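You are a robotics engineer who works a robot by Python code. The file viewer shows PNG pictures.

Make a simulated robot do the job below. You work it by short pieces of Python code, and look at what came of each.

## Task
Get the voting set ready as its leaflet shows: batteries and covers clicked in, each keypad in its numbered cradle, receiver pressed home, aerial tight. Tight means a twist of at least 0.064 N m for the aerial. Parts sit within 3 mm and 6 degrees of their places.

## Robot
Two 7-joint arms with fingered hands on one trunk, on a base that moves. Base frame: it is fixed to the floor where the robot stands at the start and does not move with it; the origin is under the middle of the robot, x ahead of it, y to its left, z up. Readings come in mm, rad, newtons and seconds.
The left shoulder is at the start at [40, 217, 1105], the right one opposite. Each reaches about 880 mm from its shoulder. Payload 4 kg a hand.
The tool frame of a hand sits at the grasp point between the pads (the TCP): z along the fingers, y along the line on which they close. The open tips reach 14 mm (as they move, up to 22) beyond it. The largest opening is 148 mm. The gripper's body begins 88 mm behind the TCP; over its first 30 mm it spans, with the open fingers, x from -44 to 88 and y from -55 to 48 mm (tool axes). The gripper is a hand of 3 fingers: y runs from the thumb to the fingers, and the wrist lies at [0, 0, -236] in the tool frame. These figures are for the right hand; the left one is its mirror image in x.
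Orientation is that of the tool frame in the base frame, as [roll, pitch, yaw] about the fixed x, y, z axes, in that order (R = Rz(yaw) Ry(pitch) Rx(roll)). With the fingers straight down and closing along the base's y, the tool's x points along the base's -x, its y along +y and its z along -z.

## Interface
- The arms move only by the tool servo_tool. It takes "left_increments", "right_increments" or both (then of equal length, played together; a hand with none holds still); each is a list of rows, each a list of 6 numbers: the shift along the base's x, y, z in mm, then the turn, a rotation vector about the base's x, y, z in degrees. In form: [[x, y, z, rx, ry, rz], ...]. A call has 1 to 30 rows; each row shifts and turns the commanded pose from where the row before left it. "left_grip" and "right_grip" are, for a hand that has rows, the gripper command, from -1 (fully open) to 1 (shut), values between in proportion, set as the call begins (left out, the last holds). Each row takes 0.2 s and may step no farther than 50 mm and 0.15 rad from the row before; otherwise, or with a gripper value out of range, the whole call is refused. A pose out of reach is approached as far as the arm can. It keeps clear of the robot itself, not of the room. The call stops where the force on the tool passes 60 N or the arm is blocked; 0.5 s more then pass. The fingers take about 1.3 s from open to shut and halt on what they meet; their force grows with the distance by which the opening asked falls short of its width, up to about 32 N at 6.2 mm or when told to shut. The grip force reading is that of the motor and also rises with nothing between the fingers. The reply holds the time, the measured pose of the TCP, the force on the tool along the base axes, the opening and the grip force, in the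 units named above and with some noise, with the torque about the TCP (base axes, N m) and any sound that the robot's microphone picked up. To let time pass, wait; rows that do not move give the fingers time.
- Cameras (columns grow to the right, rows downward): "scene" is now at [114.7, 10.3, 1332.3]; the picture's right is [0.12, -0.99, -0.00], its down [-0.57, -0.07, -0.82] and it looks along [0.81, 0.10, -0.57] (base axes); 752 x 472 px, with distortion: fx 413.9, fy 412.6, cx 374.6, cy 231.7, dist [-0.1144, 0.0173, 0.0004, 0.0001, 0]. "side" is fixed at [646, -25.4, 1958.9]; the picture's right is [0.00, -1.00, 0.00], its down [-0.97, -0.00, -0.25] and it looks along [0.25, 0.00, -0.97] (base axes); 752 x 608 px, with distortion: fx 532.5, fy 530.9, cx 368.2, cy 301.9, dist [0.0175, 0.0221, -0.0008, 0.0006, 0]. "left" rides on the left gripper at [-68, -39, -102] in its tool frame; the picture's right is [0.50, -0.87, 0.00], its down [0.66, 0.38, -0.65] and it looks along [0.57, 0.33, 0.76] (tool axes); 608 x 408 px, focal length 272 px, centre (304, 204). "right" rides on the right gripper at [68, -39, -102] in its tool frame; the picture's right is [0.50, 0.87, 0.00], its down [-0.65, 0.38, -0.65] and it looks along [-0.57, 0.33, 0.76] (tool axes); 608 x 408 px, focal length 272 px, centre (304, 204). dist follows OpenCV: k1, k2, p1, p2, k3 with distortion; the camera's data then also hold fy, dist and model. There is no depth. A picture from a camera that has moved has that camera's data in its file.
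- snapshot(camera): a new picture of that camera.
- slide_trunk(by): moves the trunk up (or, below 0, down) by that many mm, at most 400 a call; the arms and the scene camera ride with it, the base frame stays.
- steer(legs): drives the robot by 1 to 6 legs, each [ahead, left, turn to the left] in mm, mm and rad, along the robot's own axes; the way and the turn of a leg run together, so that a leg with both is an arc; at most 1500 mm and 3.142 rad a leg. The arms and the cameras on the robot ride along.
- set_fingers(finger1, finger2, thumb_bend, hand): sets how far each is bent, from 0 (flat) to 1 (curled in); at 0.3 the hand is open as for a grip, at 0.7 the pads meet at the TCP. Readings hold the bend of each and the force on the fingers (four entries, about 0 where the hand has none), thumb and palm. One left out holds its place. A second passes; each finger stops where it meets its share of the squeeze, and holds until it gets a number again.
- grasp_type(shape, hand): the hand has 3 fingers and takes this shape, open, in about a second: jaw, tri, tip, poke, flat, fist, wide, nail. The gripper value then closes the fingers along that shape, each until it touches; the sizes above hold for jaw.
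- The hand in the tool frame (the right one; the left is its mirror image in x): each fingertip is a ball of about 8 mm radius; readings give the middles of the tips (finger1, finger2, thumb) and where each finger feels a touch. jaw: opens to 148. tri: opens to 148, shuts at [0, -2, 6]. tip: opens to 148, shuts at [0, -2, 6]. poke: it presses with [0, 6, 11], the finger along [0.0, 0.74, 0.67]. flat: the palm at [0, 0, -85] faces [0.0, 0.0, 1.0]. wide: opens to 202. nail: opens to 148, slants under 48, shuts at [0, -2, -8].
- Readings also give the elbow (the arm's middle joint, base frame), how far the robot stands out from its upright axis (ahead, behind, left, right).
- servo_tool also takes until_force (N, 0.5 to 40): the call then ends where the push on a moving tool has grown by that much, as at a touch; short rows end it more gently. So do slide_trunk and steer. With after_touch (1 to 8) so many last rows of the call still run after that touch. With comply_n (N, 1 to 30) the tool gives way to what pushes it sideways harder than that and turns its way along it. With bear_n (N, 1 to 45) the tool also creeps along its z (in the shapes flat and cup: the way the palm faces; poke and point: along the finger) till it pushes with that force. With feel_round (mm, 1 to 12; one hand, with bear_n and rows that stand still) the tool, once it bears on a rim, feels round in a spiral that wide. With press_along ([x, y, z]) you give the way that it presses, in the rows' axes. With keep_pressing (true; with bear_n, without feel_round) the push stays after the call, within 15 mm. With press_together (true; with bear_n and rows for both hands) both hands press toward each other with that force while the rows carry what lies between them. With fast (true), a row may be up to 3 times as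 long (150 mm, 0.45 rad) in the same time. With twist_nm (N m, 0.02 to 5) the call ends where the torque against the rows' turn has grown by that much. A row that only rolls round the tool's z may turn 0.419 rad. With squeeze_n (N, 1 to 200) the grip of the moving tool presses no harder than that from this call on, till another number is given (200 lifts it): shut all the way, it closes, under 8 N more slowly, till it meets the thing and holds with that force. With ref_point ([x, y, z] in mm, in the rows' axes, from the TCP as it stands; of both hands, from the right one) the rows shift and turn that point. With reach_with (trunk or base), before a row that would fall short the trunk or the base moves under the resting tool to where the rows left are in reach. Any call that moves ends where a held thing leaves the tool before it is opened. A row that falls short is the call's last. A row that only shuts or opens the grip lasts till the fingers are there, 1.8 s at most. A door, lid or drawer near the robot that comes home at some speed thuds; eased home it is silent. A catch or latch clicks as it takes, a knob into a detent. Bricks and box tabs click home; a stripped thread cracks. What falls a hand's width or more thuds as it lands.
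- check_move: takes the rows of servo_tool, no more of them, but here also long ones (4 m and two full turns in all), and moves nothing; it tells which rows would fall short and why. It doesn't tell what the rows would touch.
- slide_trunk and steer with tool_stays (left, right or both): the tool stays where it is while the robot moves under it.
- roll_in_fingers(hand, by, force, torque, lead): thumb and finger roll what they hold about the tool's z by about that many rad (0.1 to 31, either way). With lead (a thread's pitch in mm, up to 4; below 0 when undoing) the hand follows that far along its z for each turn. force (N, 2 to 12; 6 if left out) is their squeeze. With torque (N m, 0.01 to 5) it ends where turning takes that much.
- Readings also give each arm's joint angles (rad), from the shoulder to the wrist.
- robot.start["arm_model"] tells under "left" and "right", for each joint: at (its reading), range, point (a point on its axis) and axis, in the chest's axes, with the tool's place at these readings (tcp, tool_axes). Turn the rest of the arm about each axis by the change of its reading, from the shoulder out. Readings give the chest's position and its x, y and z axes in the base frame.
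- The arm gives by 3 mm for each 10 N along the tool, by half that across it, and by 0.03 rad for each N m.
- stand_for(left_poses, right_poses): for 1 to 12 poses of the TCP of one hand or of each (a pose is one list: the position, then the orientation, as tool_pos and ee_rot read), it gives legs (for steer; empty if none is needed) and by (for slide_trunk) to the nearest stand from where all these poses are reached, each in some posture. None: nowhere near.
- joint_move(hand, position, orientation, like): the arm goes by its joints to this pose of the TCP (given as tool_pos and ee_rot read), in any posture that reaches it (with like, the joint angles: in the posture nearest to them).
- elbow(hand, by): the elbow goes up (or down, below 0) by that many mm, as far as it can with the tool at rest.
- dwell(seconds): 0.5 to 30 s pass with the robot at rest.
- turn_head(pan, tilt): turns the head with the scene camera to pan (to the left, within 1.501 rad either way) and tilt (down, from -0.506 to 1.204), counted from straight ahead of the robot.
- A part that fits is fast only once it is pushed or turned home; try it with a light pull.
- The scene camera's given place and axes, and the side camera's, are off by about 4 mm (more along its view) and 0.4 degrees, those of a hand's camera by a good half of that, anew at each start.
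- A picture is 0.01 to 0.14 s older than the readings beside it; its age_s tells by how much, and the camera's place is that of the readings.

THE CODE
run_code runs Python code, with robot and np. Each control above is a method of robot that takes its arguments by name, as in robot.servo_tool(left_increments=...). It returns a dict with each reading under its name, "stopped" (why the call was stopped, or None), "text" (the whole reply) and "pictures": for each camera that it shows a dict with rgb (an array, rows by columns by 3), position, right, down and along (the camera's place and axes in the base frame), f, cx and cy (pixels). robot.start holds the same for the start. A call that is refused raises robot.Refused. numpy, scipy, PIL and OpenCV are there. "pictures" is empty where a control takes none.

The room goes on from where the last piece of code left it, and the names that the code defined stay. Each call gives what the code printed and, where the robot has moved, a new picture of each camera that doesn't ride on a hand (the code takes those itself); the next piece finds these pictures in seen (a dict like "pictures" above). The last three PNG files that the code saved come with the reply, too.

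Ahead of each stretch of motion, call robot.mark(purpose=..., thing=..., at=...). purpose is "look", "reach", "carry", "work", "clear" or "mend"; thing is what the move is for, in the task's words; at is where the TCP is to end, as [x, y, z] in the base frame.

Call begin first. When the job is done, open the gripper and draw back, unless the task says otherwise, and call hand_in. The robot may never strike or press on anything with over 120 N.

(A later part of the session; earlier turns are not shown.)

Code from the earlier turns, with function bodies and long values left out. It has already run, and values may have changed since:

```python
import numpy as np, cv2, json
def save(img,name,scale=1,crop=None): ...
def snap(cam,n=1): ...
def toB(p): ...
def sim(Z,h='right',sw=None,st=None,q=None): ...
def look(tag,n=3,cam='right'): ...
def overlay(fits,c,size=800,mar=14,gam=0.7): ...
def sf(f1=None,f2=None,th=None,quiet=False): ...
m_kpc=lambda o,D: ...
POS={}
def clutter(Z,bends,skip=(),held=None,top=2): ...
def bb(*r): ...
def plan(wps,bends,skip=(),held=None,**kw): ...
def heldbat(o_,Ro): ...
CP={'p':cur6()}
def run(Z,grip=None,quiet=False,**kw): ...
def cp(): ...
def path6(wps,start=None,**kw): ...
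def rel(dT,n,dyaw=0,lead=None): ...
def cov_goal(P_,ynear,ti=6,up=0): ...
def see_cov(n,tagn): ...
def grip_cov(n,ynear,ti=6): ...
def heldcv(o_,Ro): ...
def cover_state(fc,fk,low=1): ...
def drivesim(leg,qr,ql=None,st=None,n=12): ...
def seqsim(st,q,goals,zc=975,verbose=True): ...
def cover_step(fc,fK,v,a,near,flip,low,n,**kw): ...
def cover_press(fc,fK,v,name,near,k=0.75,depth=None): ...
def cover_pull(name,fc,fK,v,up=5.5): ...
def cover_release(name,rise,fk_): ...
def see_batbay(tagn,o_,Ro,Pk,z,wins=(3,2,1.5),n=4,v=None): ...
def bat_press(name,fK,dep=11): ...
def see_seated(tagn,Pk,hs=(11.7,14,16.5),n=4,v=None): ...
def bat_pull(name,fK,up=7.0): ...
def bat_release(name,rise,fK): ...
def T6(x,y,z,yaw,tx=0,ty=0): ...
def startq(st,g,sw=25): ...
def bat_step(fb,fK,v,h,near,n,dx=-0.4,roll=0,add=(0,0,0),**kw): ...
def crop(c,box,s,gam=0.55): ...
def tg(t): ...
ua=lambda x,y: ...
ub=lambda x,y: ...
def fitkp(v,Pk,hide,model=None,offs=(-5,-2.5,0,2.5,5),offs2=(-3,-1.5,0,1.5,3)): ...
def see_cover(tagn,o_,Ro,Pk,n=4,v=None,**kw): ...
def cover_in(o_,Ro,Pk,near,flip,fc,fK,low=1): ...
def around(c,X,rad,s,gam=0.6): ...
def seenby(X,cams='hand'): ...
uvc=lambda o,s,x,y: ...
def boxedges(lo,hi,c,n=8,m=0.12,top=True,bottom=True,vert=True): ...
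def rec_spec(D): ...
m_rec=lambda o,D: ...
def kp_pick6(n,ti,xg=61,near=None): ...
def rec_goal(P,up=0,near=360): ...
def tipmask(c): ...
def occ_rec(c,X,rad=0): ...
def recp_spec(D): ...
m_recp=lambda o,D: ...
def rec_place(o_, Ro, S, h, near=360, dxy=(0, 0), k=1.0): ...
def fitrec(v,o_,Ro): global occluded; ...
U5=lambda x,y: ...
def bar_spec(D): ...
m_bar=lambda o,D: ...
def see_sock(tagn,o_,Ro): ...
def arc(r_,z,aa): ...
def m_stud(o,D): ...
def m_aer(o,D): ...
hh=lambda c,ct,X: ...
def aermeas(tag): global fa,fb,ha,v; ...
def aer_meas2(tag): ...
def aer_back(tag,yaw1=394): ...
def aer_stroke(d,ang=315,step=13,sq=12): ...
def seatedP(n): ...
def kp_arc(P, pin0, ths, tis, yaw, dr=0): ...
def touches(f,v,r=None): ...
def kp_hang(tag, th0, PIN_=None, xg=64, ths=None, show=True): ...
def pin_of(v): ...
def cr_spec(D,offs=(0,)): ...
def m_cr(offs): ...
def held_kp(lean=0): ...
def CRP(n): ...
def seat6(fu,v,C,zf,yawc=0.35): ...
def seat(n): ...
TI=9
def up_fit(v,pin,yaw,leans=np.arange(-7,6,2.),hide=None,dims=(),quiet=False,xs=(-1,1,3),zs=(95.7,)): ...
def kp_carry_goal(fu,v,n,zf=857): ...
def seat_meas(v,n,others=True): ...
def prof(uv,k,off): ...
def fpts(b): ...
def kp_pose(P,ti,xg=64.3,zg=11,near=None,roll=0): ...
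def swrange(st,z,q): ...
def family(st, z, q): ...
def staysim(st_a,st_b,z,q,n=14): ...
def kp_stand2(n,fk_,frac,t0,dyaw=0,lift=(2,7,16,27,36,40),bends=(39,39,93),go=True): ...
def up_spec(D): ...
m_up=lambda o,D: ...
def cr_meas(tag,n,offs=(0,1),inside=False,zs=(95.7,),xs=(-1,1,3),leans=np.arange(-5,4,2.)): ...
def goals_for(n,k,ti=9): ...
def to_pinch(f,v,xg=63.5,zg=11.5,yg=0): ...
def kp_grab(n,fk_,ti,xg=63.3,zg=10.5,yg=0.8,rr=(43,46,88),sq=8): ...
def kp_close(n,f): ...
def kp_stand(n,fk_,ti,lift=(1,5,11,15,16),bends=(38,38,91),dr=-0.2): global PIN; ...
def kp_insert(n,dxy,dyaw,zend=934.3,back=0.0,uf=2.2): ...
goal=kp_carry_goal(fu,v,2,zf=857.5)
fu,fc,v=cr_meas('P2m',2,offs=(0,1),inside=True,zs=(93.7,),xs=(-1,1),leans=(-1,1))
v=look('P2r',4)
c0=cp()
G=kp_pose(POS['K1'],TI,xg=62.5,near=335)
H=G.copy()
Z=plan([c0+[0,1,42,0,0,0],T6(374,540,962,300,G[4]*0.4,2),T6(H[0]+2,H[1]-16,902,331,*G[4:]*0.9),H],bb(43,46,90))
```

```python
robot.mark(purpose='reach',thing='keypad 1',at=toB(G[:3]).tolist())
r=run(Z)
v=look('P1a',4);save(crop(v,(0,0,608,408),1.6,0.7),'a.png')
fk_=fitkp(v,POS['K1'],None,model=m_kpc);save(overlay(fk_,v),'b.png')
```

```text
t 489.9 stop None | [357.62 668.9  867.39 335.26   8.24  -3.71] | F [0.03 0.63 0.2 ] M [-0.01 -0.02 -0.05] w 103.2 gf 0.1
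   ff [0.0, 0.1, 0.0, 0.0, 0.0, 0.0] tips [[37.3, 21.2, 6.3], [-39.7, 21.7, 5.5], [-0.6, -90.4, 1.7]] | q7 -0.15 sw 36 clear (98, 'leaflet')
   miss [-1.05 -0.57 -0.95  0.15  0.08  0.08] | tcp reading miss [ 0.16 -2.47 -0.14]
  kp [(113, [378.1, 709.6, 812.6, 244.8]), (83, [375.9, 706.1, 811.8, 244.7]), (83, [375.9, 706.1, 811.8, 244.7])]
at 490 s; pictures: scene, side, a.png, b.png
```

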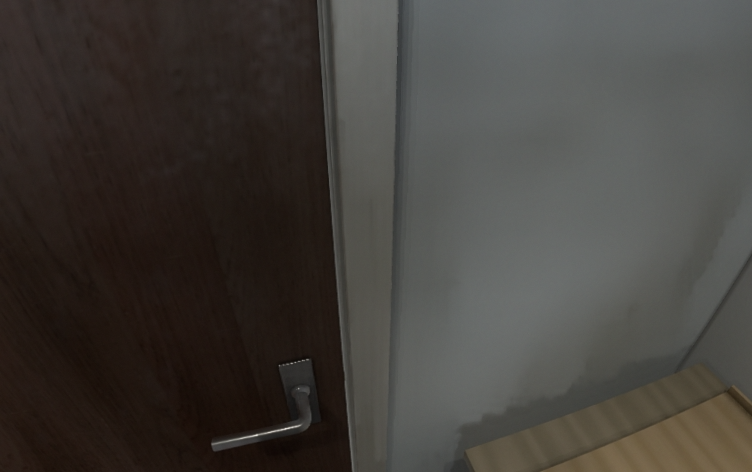

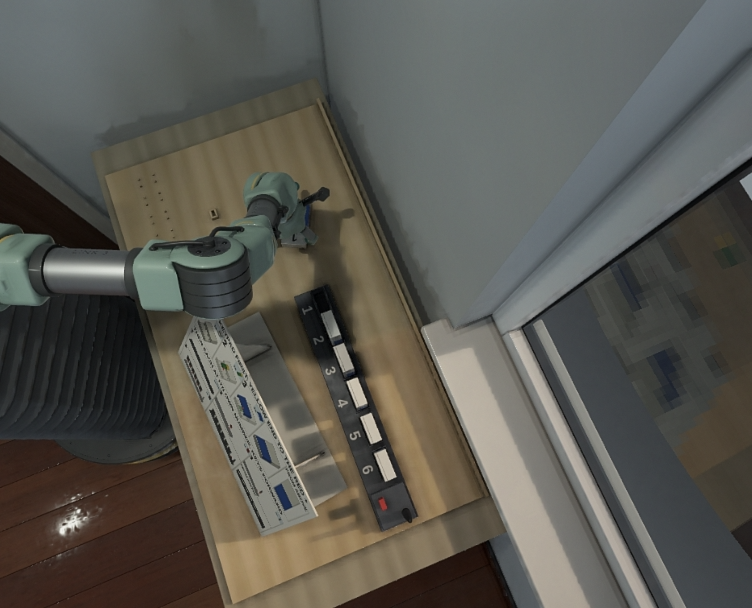

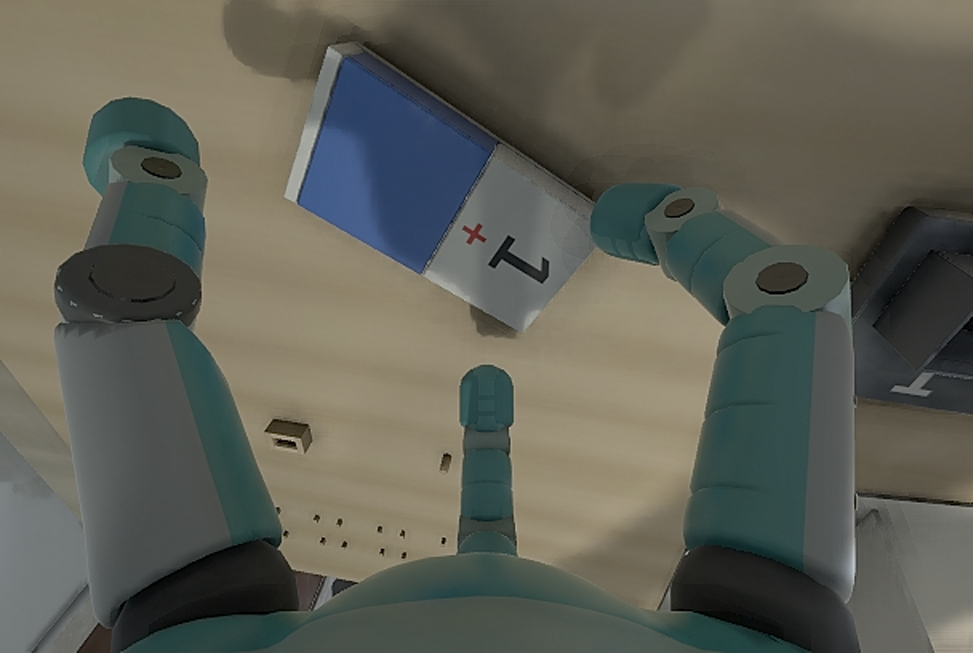

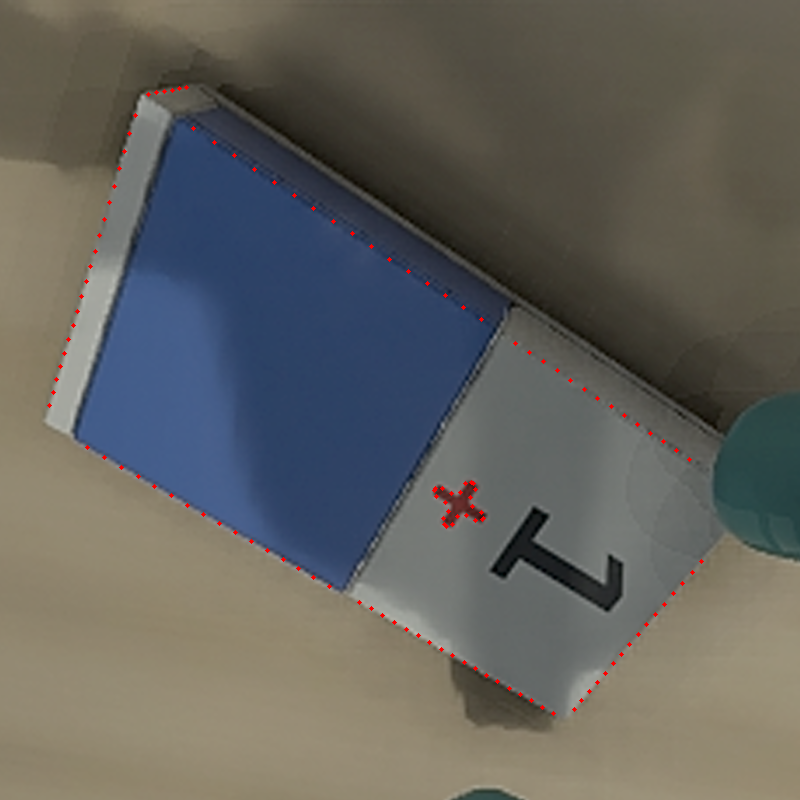

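```python
CP['p'][:2]+=[-0.1,-0.5]
fk_,v,ok=kp_grab('K1',fk_,TI,xg=63.0,yg=0.5);print(ok)
```

```text
sim sw=None: rows 6 maxerr 0.0 minclear 79 table @row 5; end q [ 0.85  1.6  -1.67  1.62 -1.78  0.7  -0.12] sw 40 q7 range -0.16..-0.12
  clutter [('K1', 1.4, 4, 17), ('barplate', 81.8, 6, 9), ('cradles', 83.1, 6, 5)]
t 491.3 stop None | [359.75 670.33 831.09 334.82   8.2   -3.77] | F [0.63 1.04 0.6 ] M [0.01 0.01 0.02] w 103.2 gf 0.7
   ff [0.1, 0.6, 0.0, 0.1, 0.1, 0.1] tips [[37.3, 21.2, 6.3], [-39.7, 21.7, 5.5], [-0.6, -90.4, 1.7]] | q7 -0.12 sw 40 clear (81, 'table')
   >> ['right_touch: [-, [-36.4, 26.3, 15.1], -]']
   miss [ 0.35  1.63 -1.41  0.02  0.06  0.06] | tcp reading miss [-0.78  0.53 -1.2 ]
  kp [(124, [378.7, 709.1, 812.6, 244.7]), (68, [379.8, 710.7, 813.0, 244.6]), (66, [379.8, 710.6, 813.0, 244.5])]
  to pinch [ 0.18 -2.02  1.39] in kp [1.75 1.02 1.39]
t 492.4 stop None | [359.12 668.72 831.91 334.8    7.87  -3.89] | F [ 0.62 -1.43  4.2 ] M [-0.19 -0.09 -0.02] w 101.6 gf 2.1
   ff [4.0, 0.1, 0.0, 0.0, 0.0, 0.1] tips [[35.2, 20.0, 8.0], [-35.7, 21.1, 6.1], [-0.5, -91.6, 1.8]] | q7 -0.12 sw 40 clear (81, 'table')
   >> ['right_mean force: [-0.51, -0.4, 2.82]', 'right_touch: [[32.9, 24.7, 16.7], -, -]']
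  kp [(123, [377.2, 709.0, 812.4, 244.7]), (61, [377.8, 707.5, 813.7, 244.7]), (60, [378.4, 712.1, 812.1, 244.8])]
  touch in kp [[65.9, 33.9, -0.6]] tips in kp [[62.6, 36.1, 8.7], [64.1, -34.8, 10.2]]
True
at 492 s; pictures: scene, side, b.png
```

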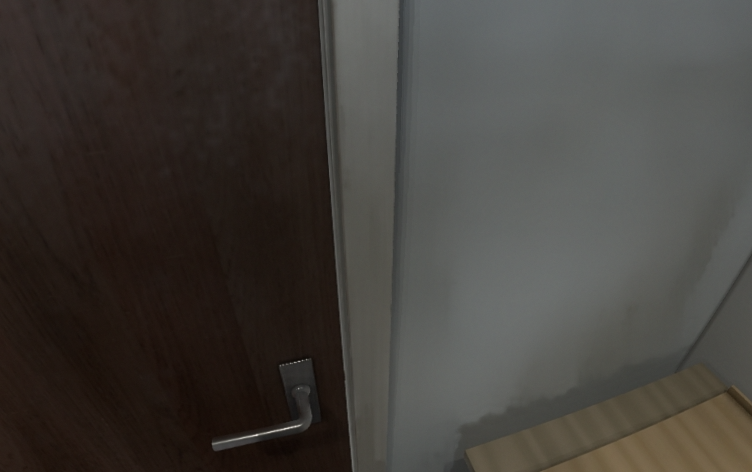

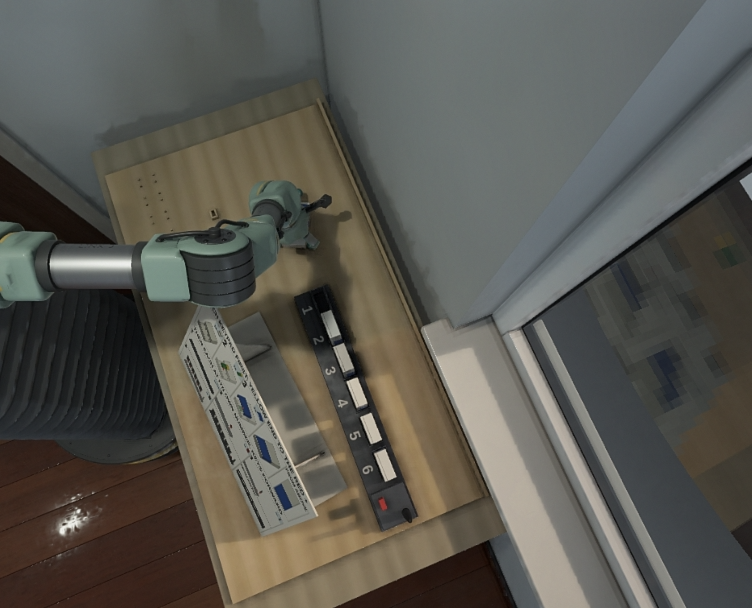

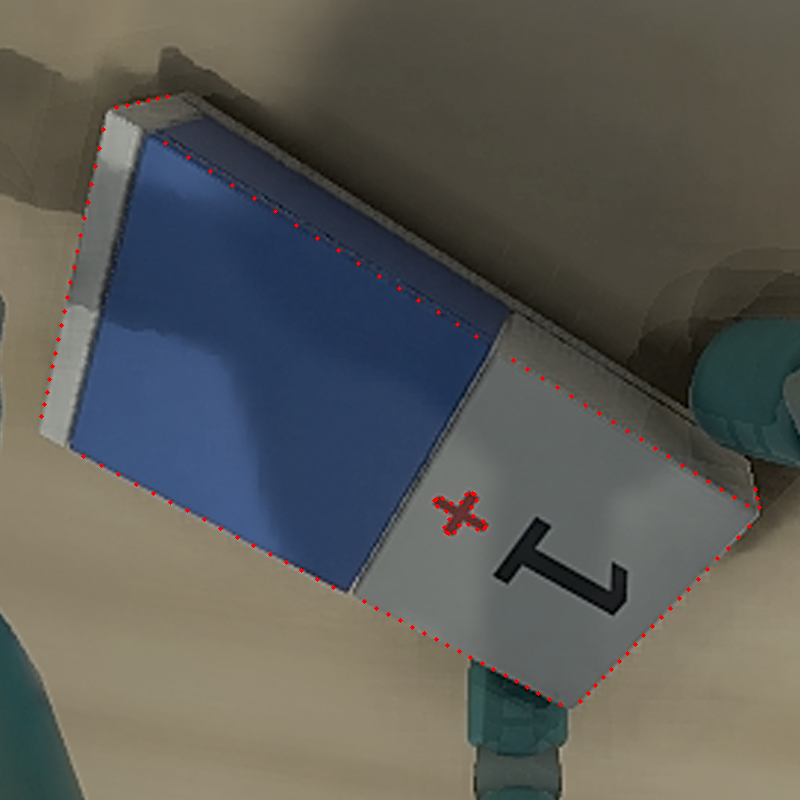

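```python
robot.mark(purpose='mend',thing='keypad 1',at=toB(cp()[:3]+[0,0,2.5]).tolist())
r=run(rel([0,0,2.5],2))
ff=r['right_finger forces']
if min(ff[:2])<1.6 or r['right_touch'][0] is None or r['right_touch'][1] is None:
    fk_,v,ok=kp_close('K1',fk_)
else:
    v=look('K1g2',4);fk_=fitkp(v,np.r_[fk_['P'][:4],0,0],None,model=m_kpc,offs=(-2.5,0,2.5),offs2=(-1.5,0,1.5));save(overlay(fk_,v),'b.png');touches(fk_,v)
```

```text
t 493.4 stop None | [358.95 670.49 833.82 334.79   8.18  -3.83] | F [-0.27 -0.97  0.3 ] M [-0.01 -0.01  0.01] w 100.4 gf 0.8
   ff [0.4, 0.3, 0.0, 0.0, 0.1, 0.0] tips [[32.9, 19.5, 7.9], [-35.7, 21.1, 6.1], [-0.5, -91.6, 1.8]] | q7 -0.12 sw 40 clear (83, 'table')
   >> ['right_touch: [[25.9, 18.8, 7.9], [-28.3, 20.8, 7.1], -]']
   miss [-0.38  1.41 -0.72 -0.02  0.02 -0.02] | tcp reading miss [ 0.76  0.86 -1.44]
t 494.3 stop None | [359.04 670.16 833.81 334.79   8.2   -3.84] | F [ 0.12 -1.34 -0.3 ] M [-0.01  0.03  0.02] w 97.5 gf 2.9
   ff [3.0, 3.0, 0.0, 0.1, 0.1, 0.0] tips [[31.2, 16.9, 7.8], [-33.9, 17.8, 6.9], [-0.5, -91.6, 1.8]] | q7 -0.12 sw 40 clear (83, 'table')
   >> ['right_mean force: [-0.26, -0.16, -0.21]', 'right_touch: [[26.2, 17.3, 7.4], [-28.0, 18.4, 7.3], -]']
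  kp [(118, [378.6, 712.4, 813.2, 244.5]), (79, [376.7, 708.5, 813.2, 244.4]), (77, [376.7, 708.5, 813.1, 244.4])]
  touch in kp [[62.3, 26.9, 10.5], [63.7, -27.3, 10.5]] tips in kp [[61.8, 31.9, 10.2], [63.2, -33.2, 11.0]]
at 494 s; pictures: scene, side, b.png
```

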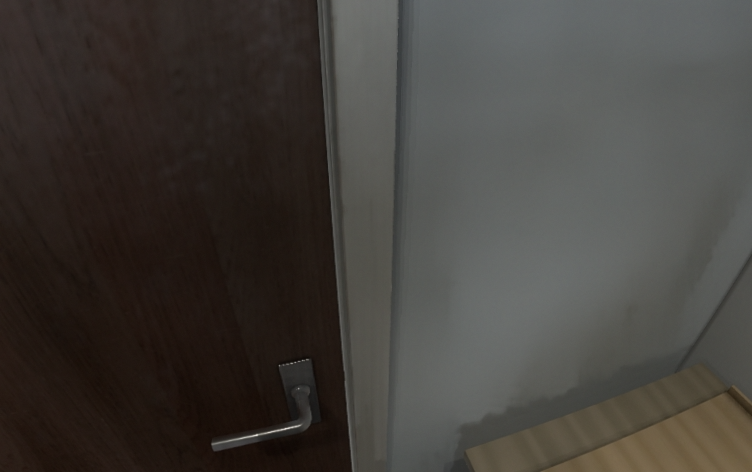

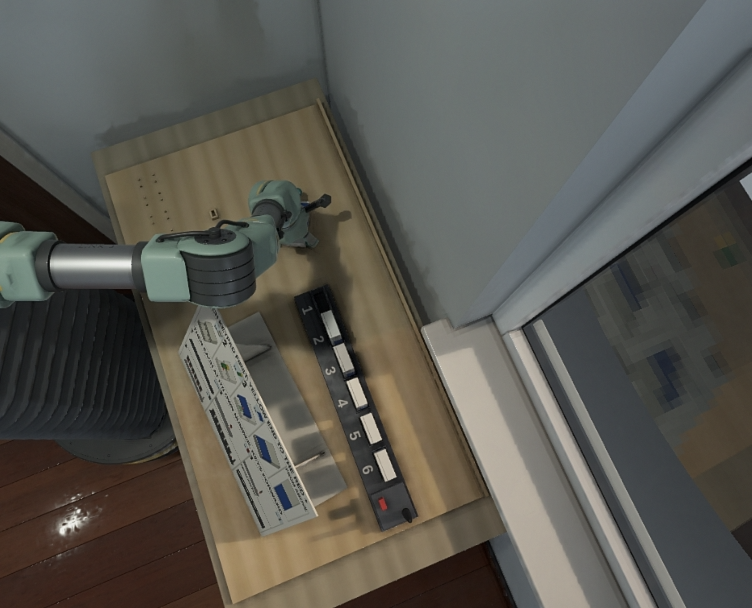

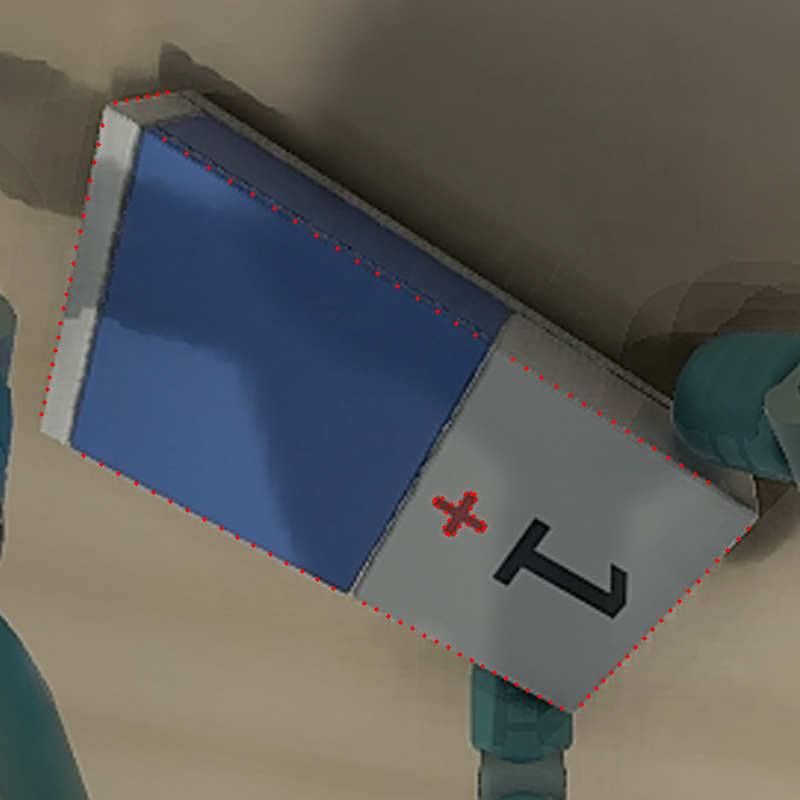

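```python
robot.mark(purpose='carry',thing='keypad 1',at=toB(np.array([378,491.5,936.])).tolist())
fu,v=kp_stand('K1',fk_,TI,dr=-0.5)
```

```text
sim sw=None: rows 18 maxerr 0.0 minclear 65 backwall @row 12; end q [ 1.1   1.4  -1.39  1.36 -2.03  1.52 -0.46] sw 11 q7 range -0.46..-0.12
  clutter [('backwall', 66.7, 18, 64), ('barplate', 84.6, 0, 8), ('cradles', 84.8, 0, 5)]
t 498.3 stop None | [405.75 766.35 927.8  334.78   0.03   0.08] | F [-0.54 -0.   -1.5 ] M [-0.01 -0.03 -0.02] w 98.0 gf 3.0
   ff [3.1, 3.1, 0.0, 0.0, 0.0, 0.1] tips [[31.2, 16.9, 7.8], [-33.9, 17.8, 6.9], [-0.5, -91.6, 1.8]] | q7 -0.45 sw 12 clear (66, 'backwall')
   >> ['right_touch: [[25.6, 16.8, 7.8], [-28.1, 18.1, 6.3], -]']
   miss [ 0.1   0.04 -0.58 -0.03  0.03  0.08] | tcp reading miss [ 0.73  0.4  -1.39]
  up [(161, -7.7), (158, -7.7), (139, -7.6), (134, -6.7), (132, -6.8)] P [402.67 761.94 827.98  65.18  -0.39  -7.73]
  touch in kp [[0.8, -27.0, 92.5], [0.1, 26.7, 94.6]] tips in kp [[0.7, -32.6, 92.5], [0.3, 32.5, 94.0]]
at 498 s; pictures: scene, side, a.png, b.png
```

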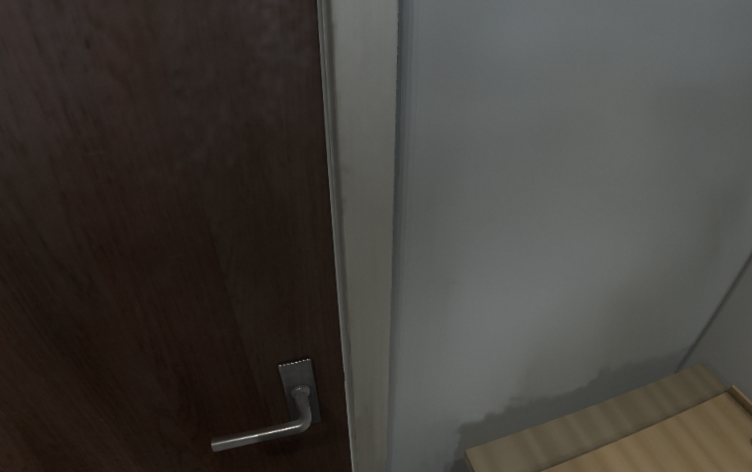

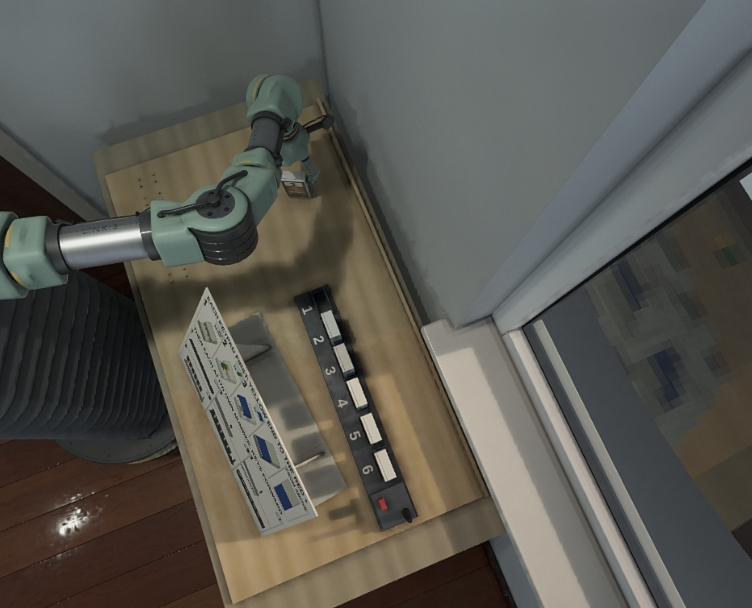

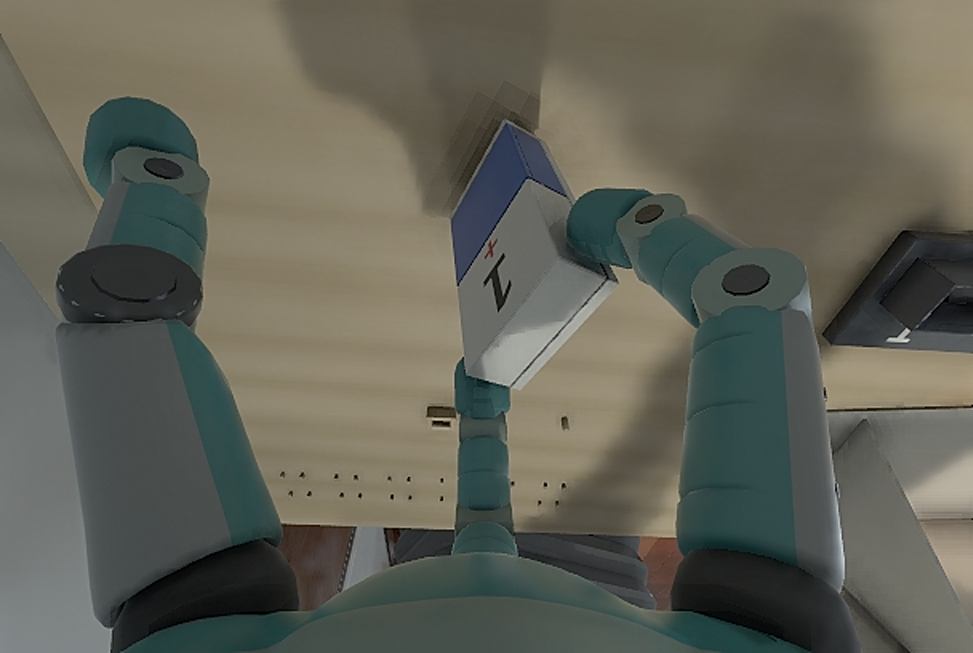

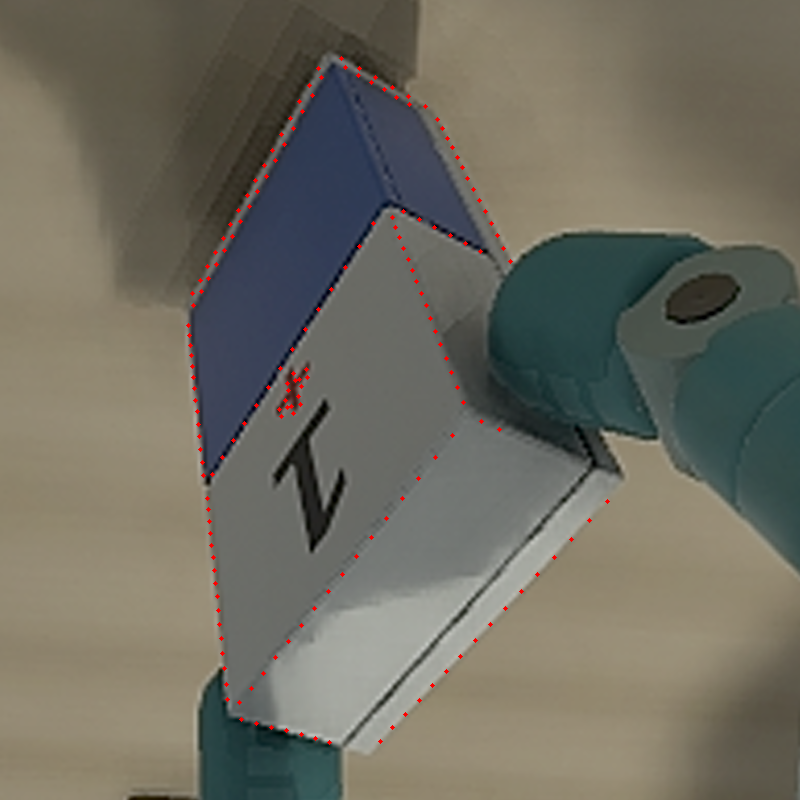

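```python
goal=kp_carry_goal(fu,v,1,zf=857.5);goal[4]=0;print(goal)
c0=cp()
Z=plan([c0+[-2,-14,22,-4,0,0],T6(388,620,966,296,0,4.5),T6(goal[0]+1,goal[1]+40,966,273,*goal[4:]),goal+[0,1,0,0,0,0]],bb(38,38,91),held=held_kp(),v=28,w=7)
r=run(Z)
fu,fc,v=cr_meas('P1k',1,offs=(-1,0),zs=(93.3,),xs=(-2,0,2),leans=(-3,-1,1))
```

```text
[378.18 490.44 955.7  269.97   0.     7.74]
  sim sw=None: rows 14 maxerr 0.0 minclear 65 backwall @row 0; end q [ 1.1   1.93 -1.7   1.43 -1.61  1.37  0.16] sw 32 q7 range -0.45..0.18
  clutter [('cradles', 8.7, 13, 69), ('S2', 17.1, 13, 75), ('barplate', 34.2, 13, 69)]
  check: every row is in reach
t 501.5 stop None | [378.54 489.69 955.61 270.06   0.18   7.82] | F [-0.29 -1.28 -0.7 ] M [-0.03  0.    0.02] w 98.0 gf 3.5
   ff [3.1, 3.1, 0.0, 0.1, 0.0, 0.0] tips [[31.2, 16.9, 7.8], [-33.9, 17.8, 6.9], [-0.5, -91.6, 1.8]] | q7 0.14 sw 30 clear (116, 'backwall')
   >> ['right_touch: [[26.5, 17.3, 7.5], [-28.5, 17.2, 6.4], -]']
   miss [ 0.36 -1.75 -0.09  0.09  0.18  0.08] | tcp reading miss [-0.34 -1.    1.7 ]
  up [(150, -1.4), (150, -1.4), (145, -1.3), (130, -0.5), (123, -0.6)] P [362.63 490.7  858.1    0.59   0.32  -1.27]
  touch in kp [[-0.5, -27.0, 92.5], [0.3, 28.0, 93.5]] tips in kp [[-0.2, -31.7, 92.2], [-0.3, 33.4, 93.1]]
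  cradle [(67, [360.7, 491.5, 848.0, 0.5]), (45, [360.5, 486.9, 847.3, 0.6]), (44, [360.5, 486.9, 847.5, 0.6])]
  foot - cradle rim centre [ 1.96 -0.77 10.11] dyaw 0.1 lean [ 0.32 -1.27]
at 501 s; pictures: scene, side, a.png, b.png
```

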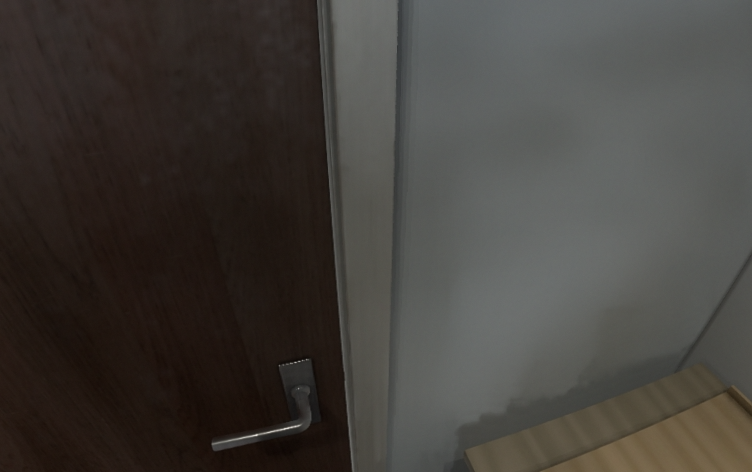

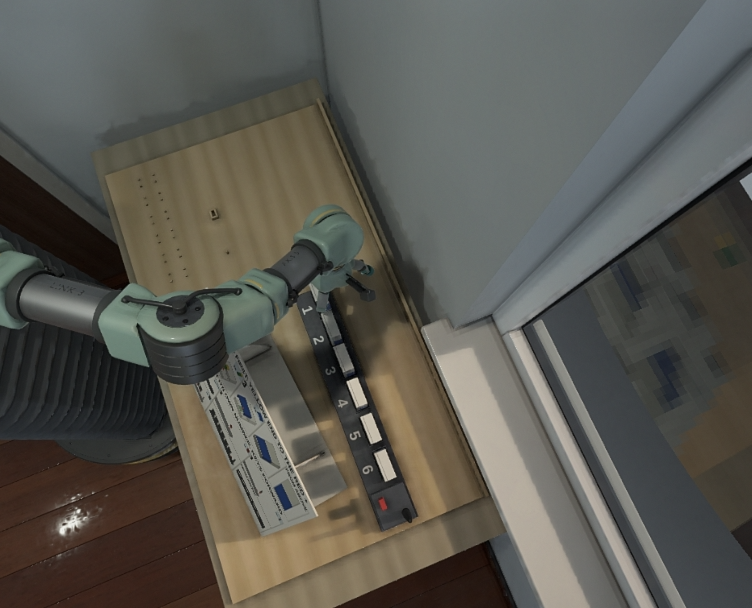

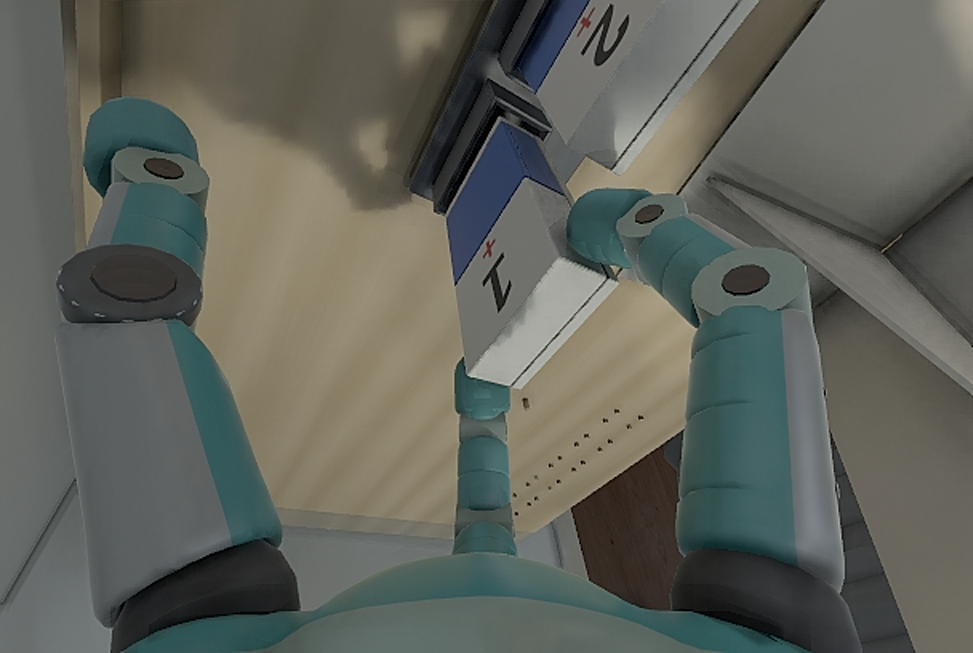

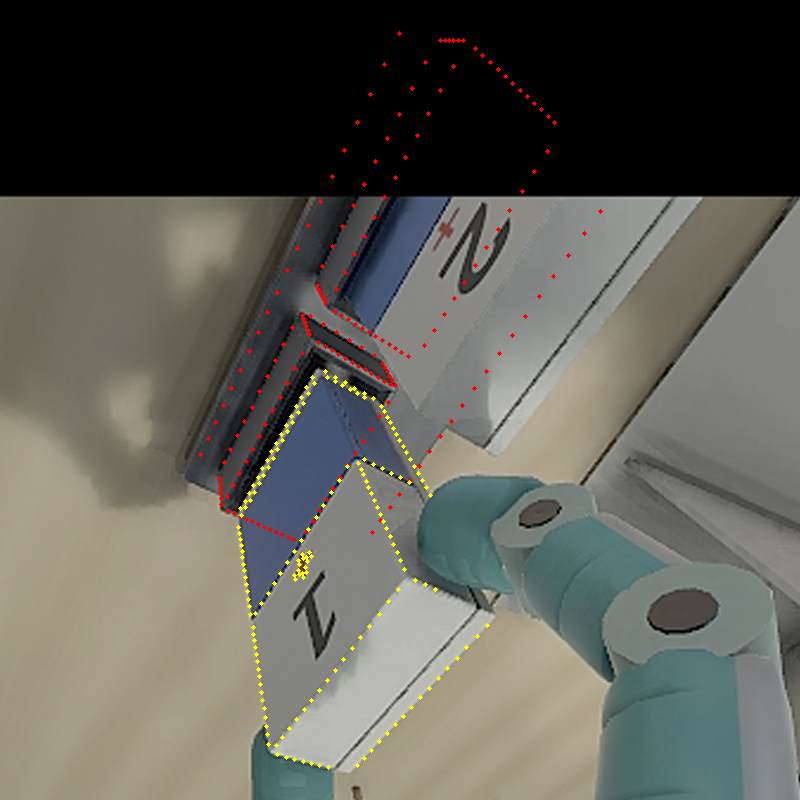

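```python
r=kp_insert(1,[-1.8,-0.2],0.0,zend=933.6,back=0.8)
fu,fc,v=cr_meas('P1m',1,offs=(-1,0),inside=True,zs=(93,),xs=(-1,1),leans=(-2,0))
```

```text
t 503.8 stop None | [375.1  489.96 932.41 270.12   0.09   7.82] | F [ 0.43  0.26 -0.3 ] M [ 0.02 -0.05  0.01] w 98.0 gf 2.3
   ff [3.1, 3.2, 0.1, 0.1, 0.0, 0.1] tips [[31.2, 16.9, 7.8], [-33.9, 17.8, 6.9], [-0.5, -91.6, 1.8]] | q7 0.17 sw 33 clear (118, 'backwall')
   >> ['right_touch: [[26.3, 17.2, 7.7], [-28.2, 17.7, 7.2], -]']
   miss [-2.08 -1.15 -1.19  0.14  0.07  0.08] | tcp reading miss [-1.16  0.17 -0.6 ]
  up [(118, -1.2), (118, -1.1), (117, -1.2), (117, -1.2)] P [358.64 491.93 834.52   0.2    0.67  -1.16]
  touch in kp [[0.2, -27.2, 92.9], [-0.1, 27.3, 92.9]] tips in kp [[0.5, -32.1, 92.8], [-0.2, 33.0, 93.2]]
  cradle [(62, [360.0, 491.2, 849.3, 0.4]), (61, [359.4, 492.5, 847.6, 0.5]), (61, [359.4, 492.4, 847.6, 0.5])]
  foot - cradle rim centre [ -1.35   0.72 -14.78] dyaw -0.2 lean [ 0.67 -1.16]
at 504 s; pictures: scene, side, a.png, b.png
```

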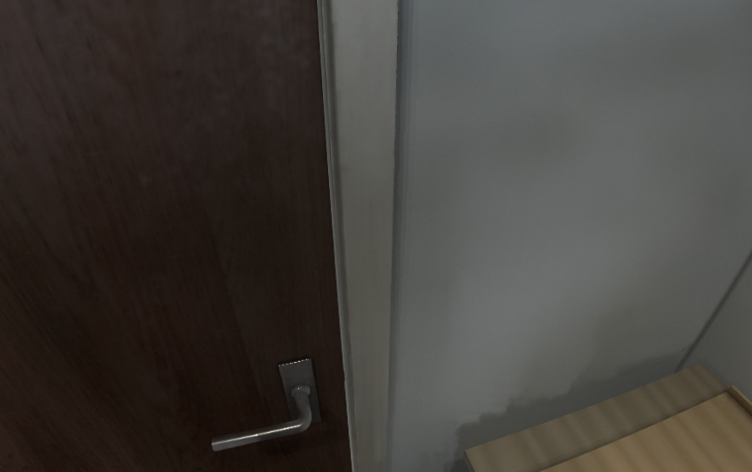

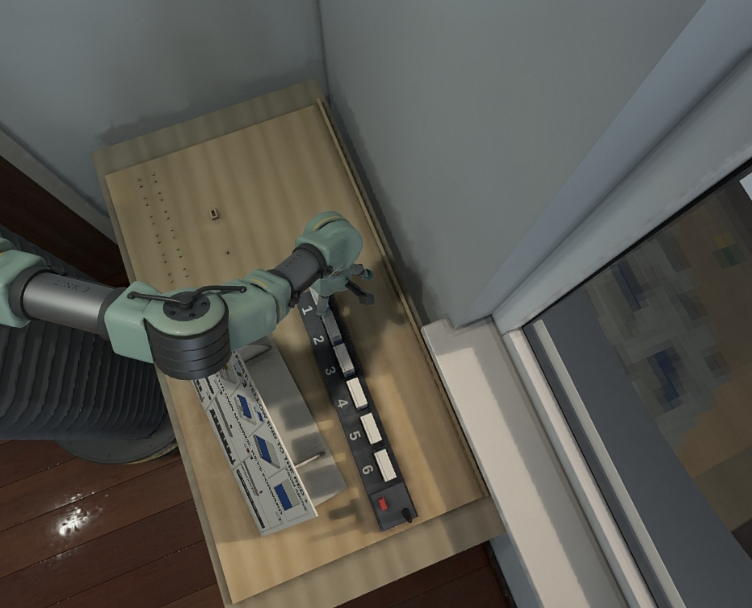

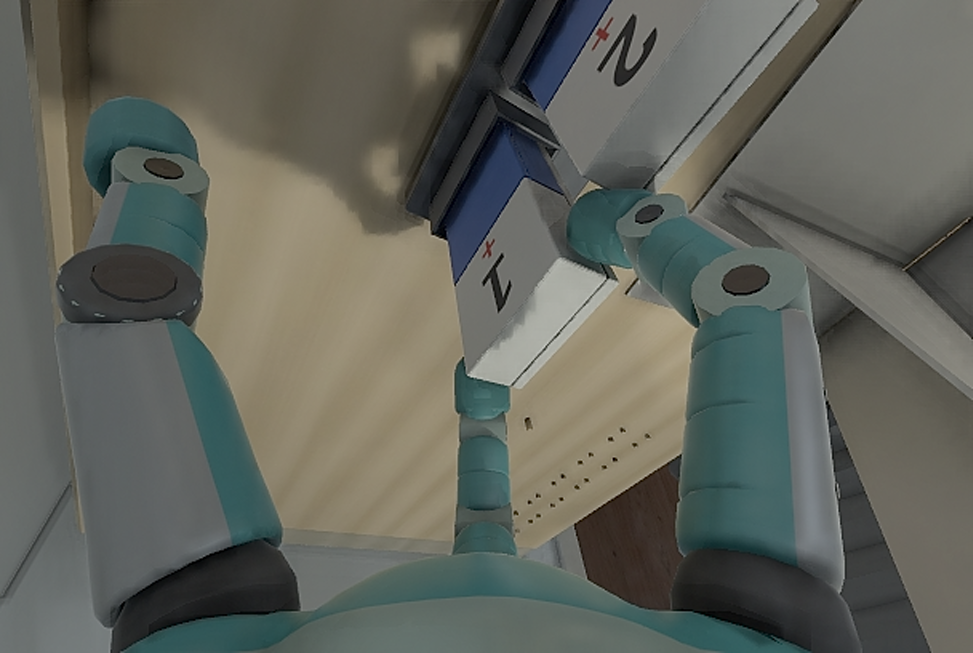

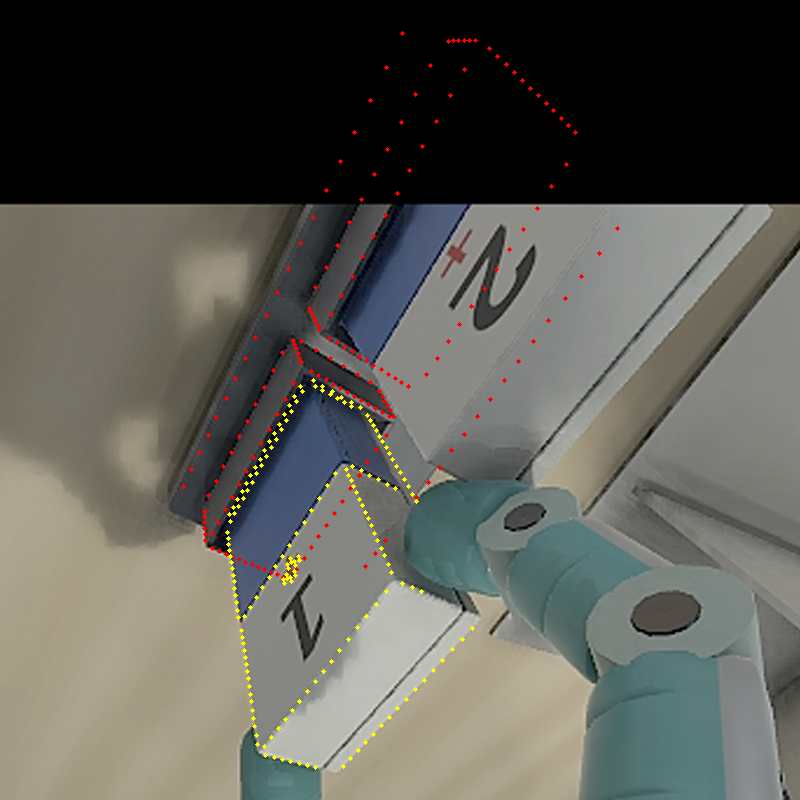

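```python
robot.mark(purpose='clear',thing='keypad 1',at=toB(np.array([300,680,1020.])).tolist())
r=sf(40.5,50);seat(1)
v=look('P1r',4);save(crop(v,(0,0,608,408),1.6,0.7),'a.png');f=seat_meas(v,1);save(overlay(f,v),'b.png')
```

```text
t 504.6 stop None | [375.   490.08 932.73 270.1    0.07   7.86] | F [-0.21  0.3  -0.5 ] M [ 0.01 -0.   -0.04] w 100.8 gf 0.1
   ff [0.2, 0.0, 0.1, 0.1, 0.1, 0.0] tips [[35.1, 19.1, 6.6], [-43.2, 23.3, 7.1], [0.4, -90.1, 1.6]] | q7 0.17 sw 33 clear (118, 'backwall')
   >> ['right_mean force: [0.27, 0.15, -0.5]']
  seat 1 [(113, [359.9, 491.5, 823.0, -0.2, 0.0, -0.1]), (105, [360.9, 490.5, 824.1, 0.6, 0.0, -0.2]), (86, [360.2, 491.2, 824.2, -0.2, 0.0, -0.1])]
at 505 s; pictures: scene, side, a.png, b.png
```

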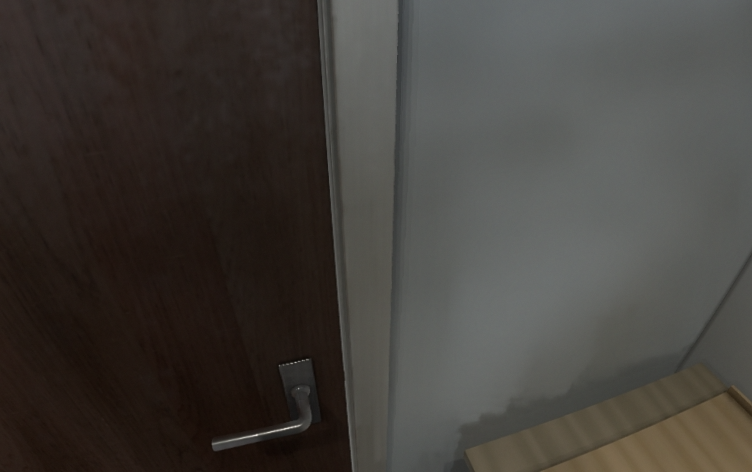

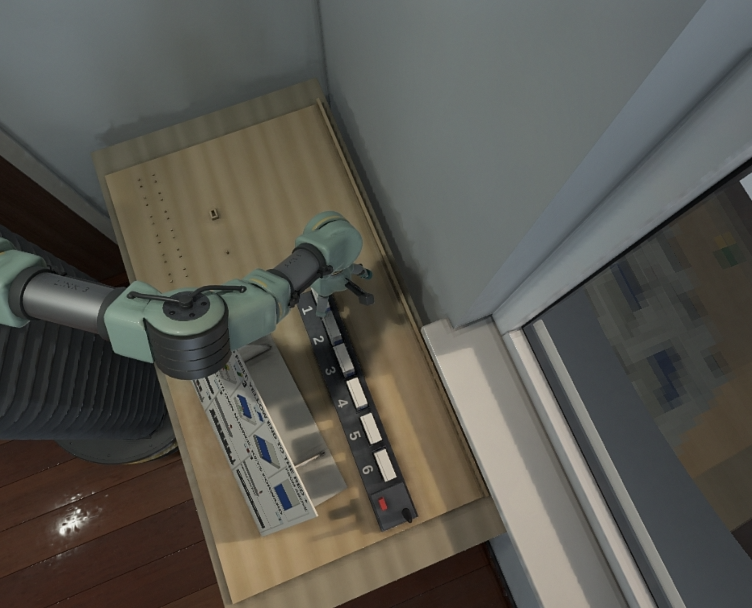

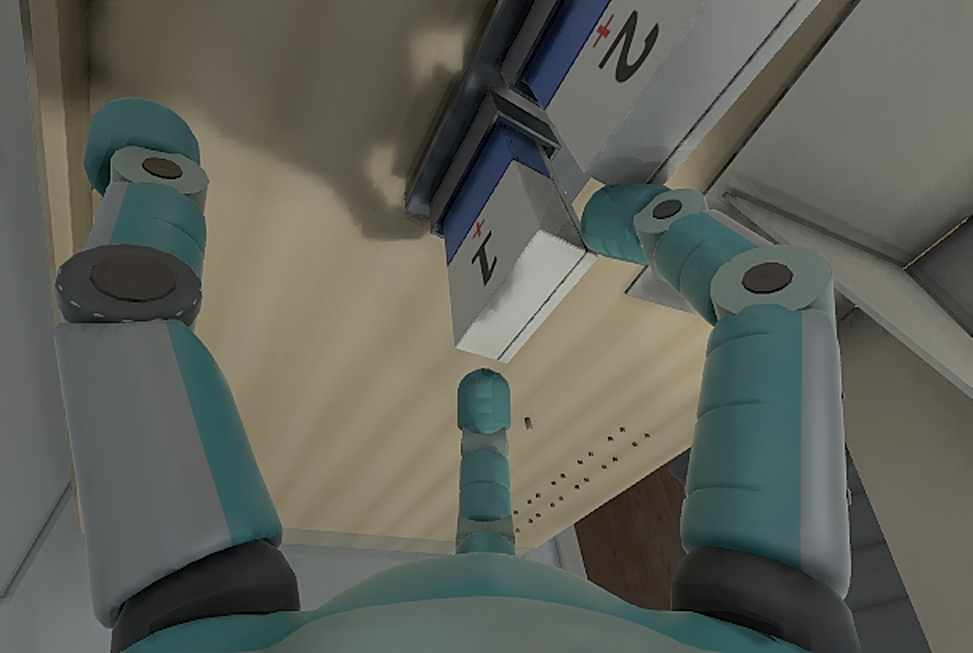

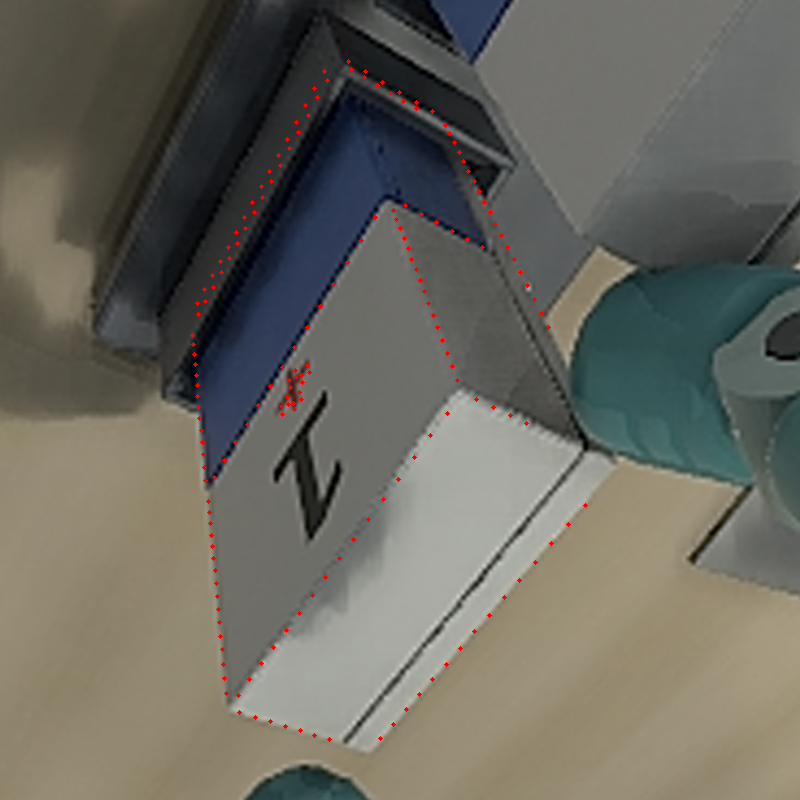

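```python
c0=cp()
Z=path6([c0+[0,1.5,42,0,0,0]],v=22,sm=0.8);r=run(Z,squeeze_n=32)
v=look('End0',4)
Z=plan([T6(350,560,1010,272,0,3),T6(250,730,1040,280)],bb(82,82,90),v=38)
r=run(Z,grip=-1)
s=snap('side',6);save(crop(s,(160,260,460,560),3.2,0.6),'a.png');save(crop(v,(0,0,608,408),1.6,0.7),'b.png')
v=look('End1',4);save(crop(v,(0,0,608,408),1.6,0.7),'c.png')
```

```text
t 505.9 stop None | [376.6  492.24 975.3  270.21   0.04   7.75] | F [-0.5  -0.99  0.1 ] M [-0.02 -0.01  0.01] w 99.4 gf 0.1
   ff [0.0, 0.1, 0.0, 0.1, 0.1, 0.1] tips [[34.6, 19.7, 6.2], [-43.9, 24.2, 6.4], [-0.2, -87.9, 3.0]] | q7 0.14 sw 28 clear (117, 'backwall')
   miss [-0.01 -0.2   0.02  0.19 -0.   -0.03] | tcp reading miss [ 0.49  0.78 -0.69]
  sim sw=None: rows 11 maxerr 0.0 minclear 117 backwall @row 0; end q [ 1.08  1.68 -1.15  2.14 -2.12  1.8   0.89] sw 5 q7 range 0.16..0.89
  clutter [('S2', 41.8, 0, 17), ('S1', 55.3, 1, 17), ('S3', 61.7, 0, 17)]
  check: every row is in reach
t 508.4 stop None | [ 250.29  730.89 1038.29  280.      0.01   -0.13] | F [-0.17 -0.15 -0.7 ] M [-0.   -0.01  0.  ] w 146.7 gf 0.0
   ff [0.0, 0.0, 0.0, 0.0, 0.1, 0.1] tips [[70.7, 40.4, 5.9], [-70.9, 41.2, 6.9], [0.5, -81.4, 4.8]] | q7 0.90 sw 5 clear (162, 'leaflet')
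   miss [ 0.29  0.89 -1.71  0.    0.01 -0.13] | tcp reading miss [ 1.17  1.76 -1.6 ]
at 508 s; pictures: scene, side, a.png, b.png, c.png
```

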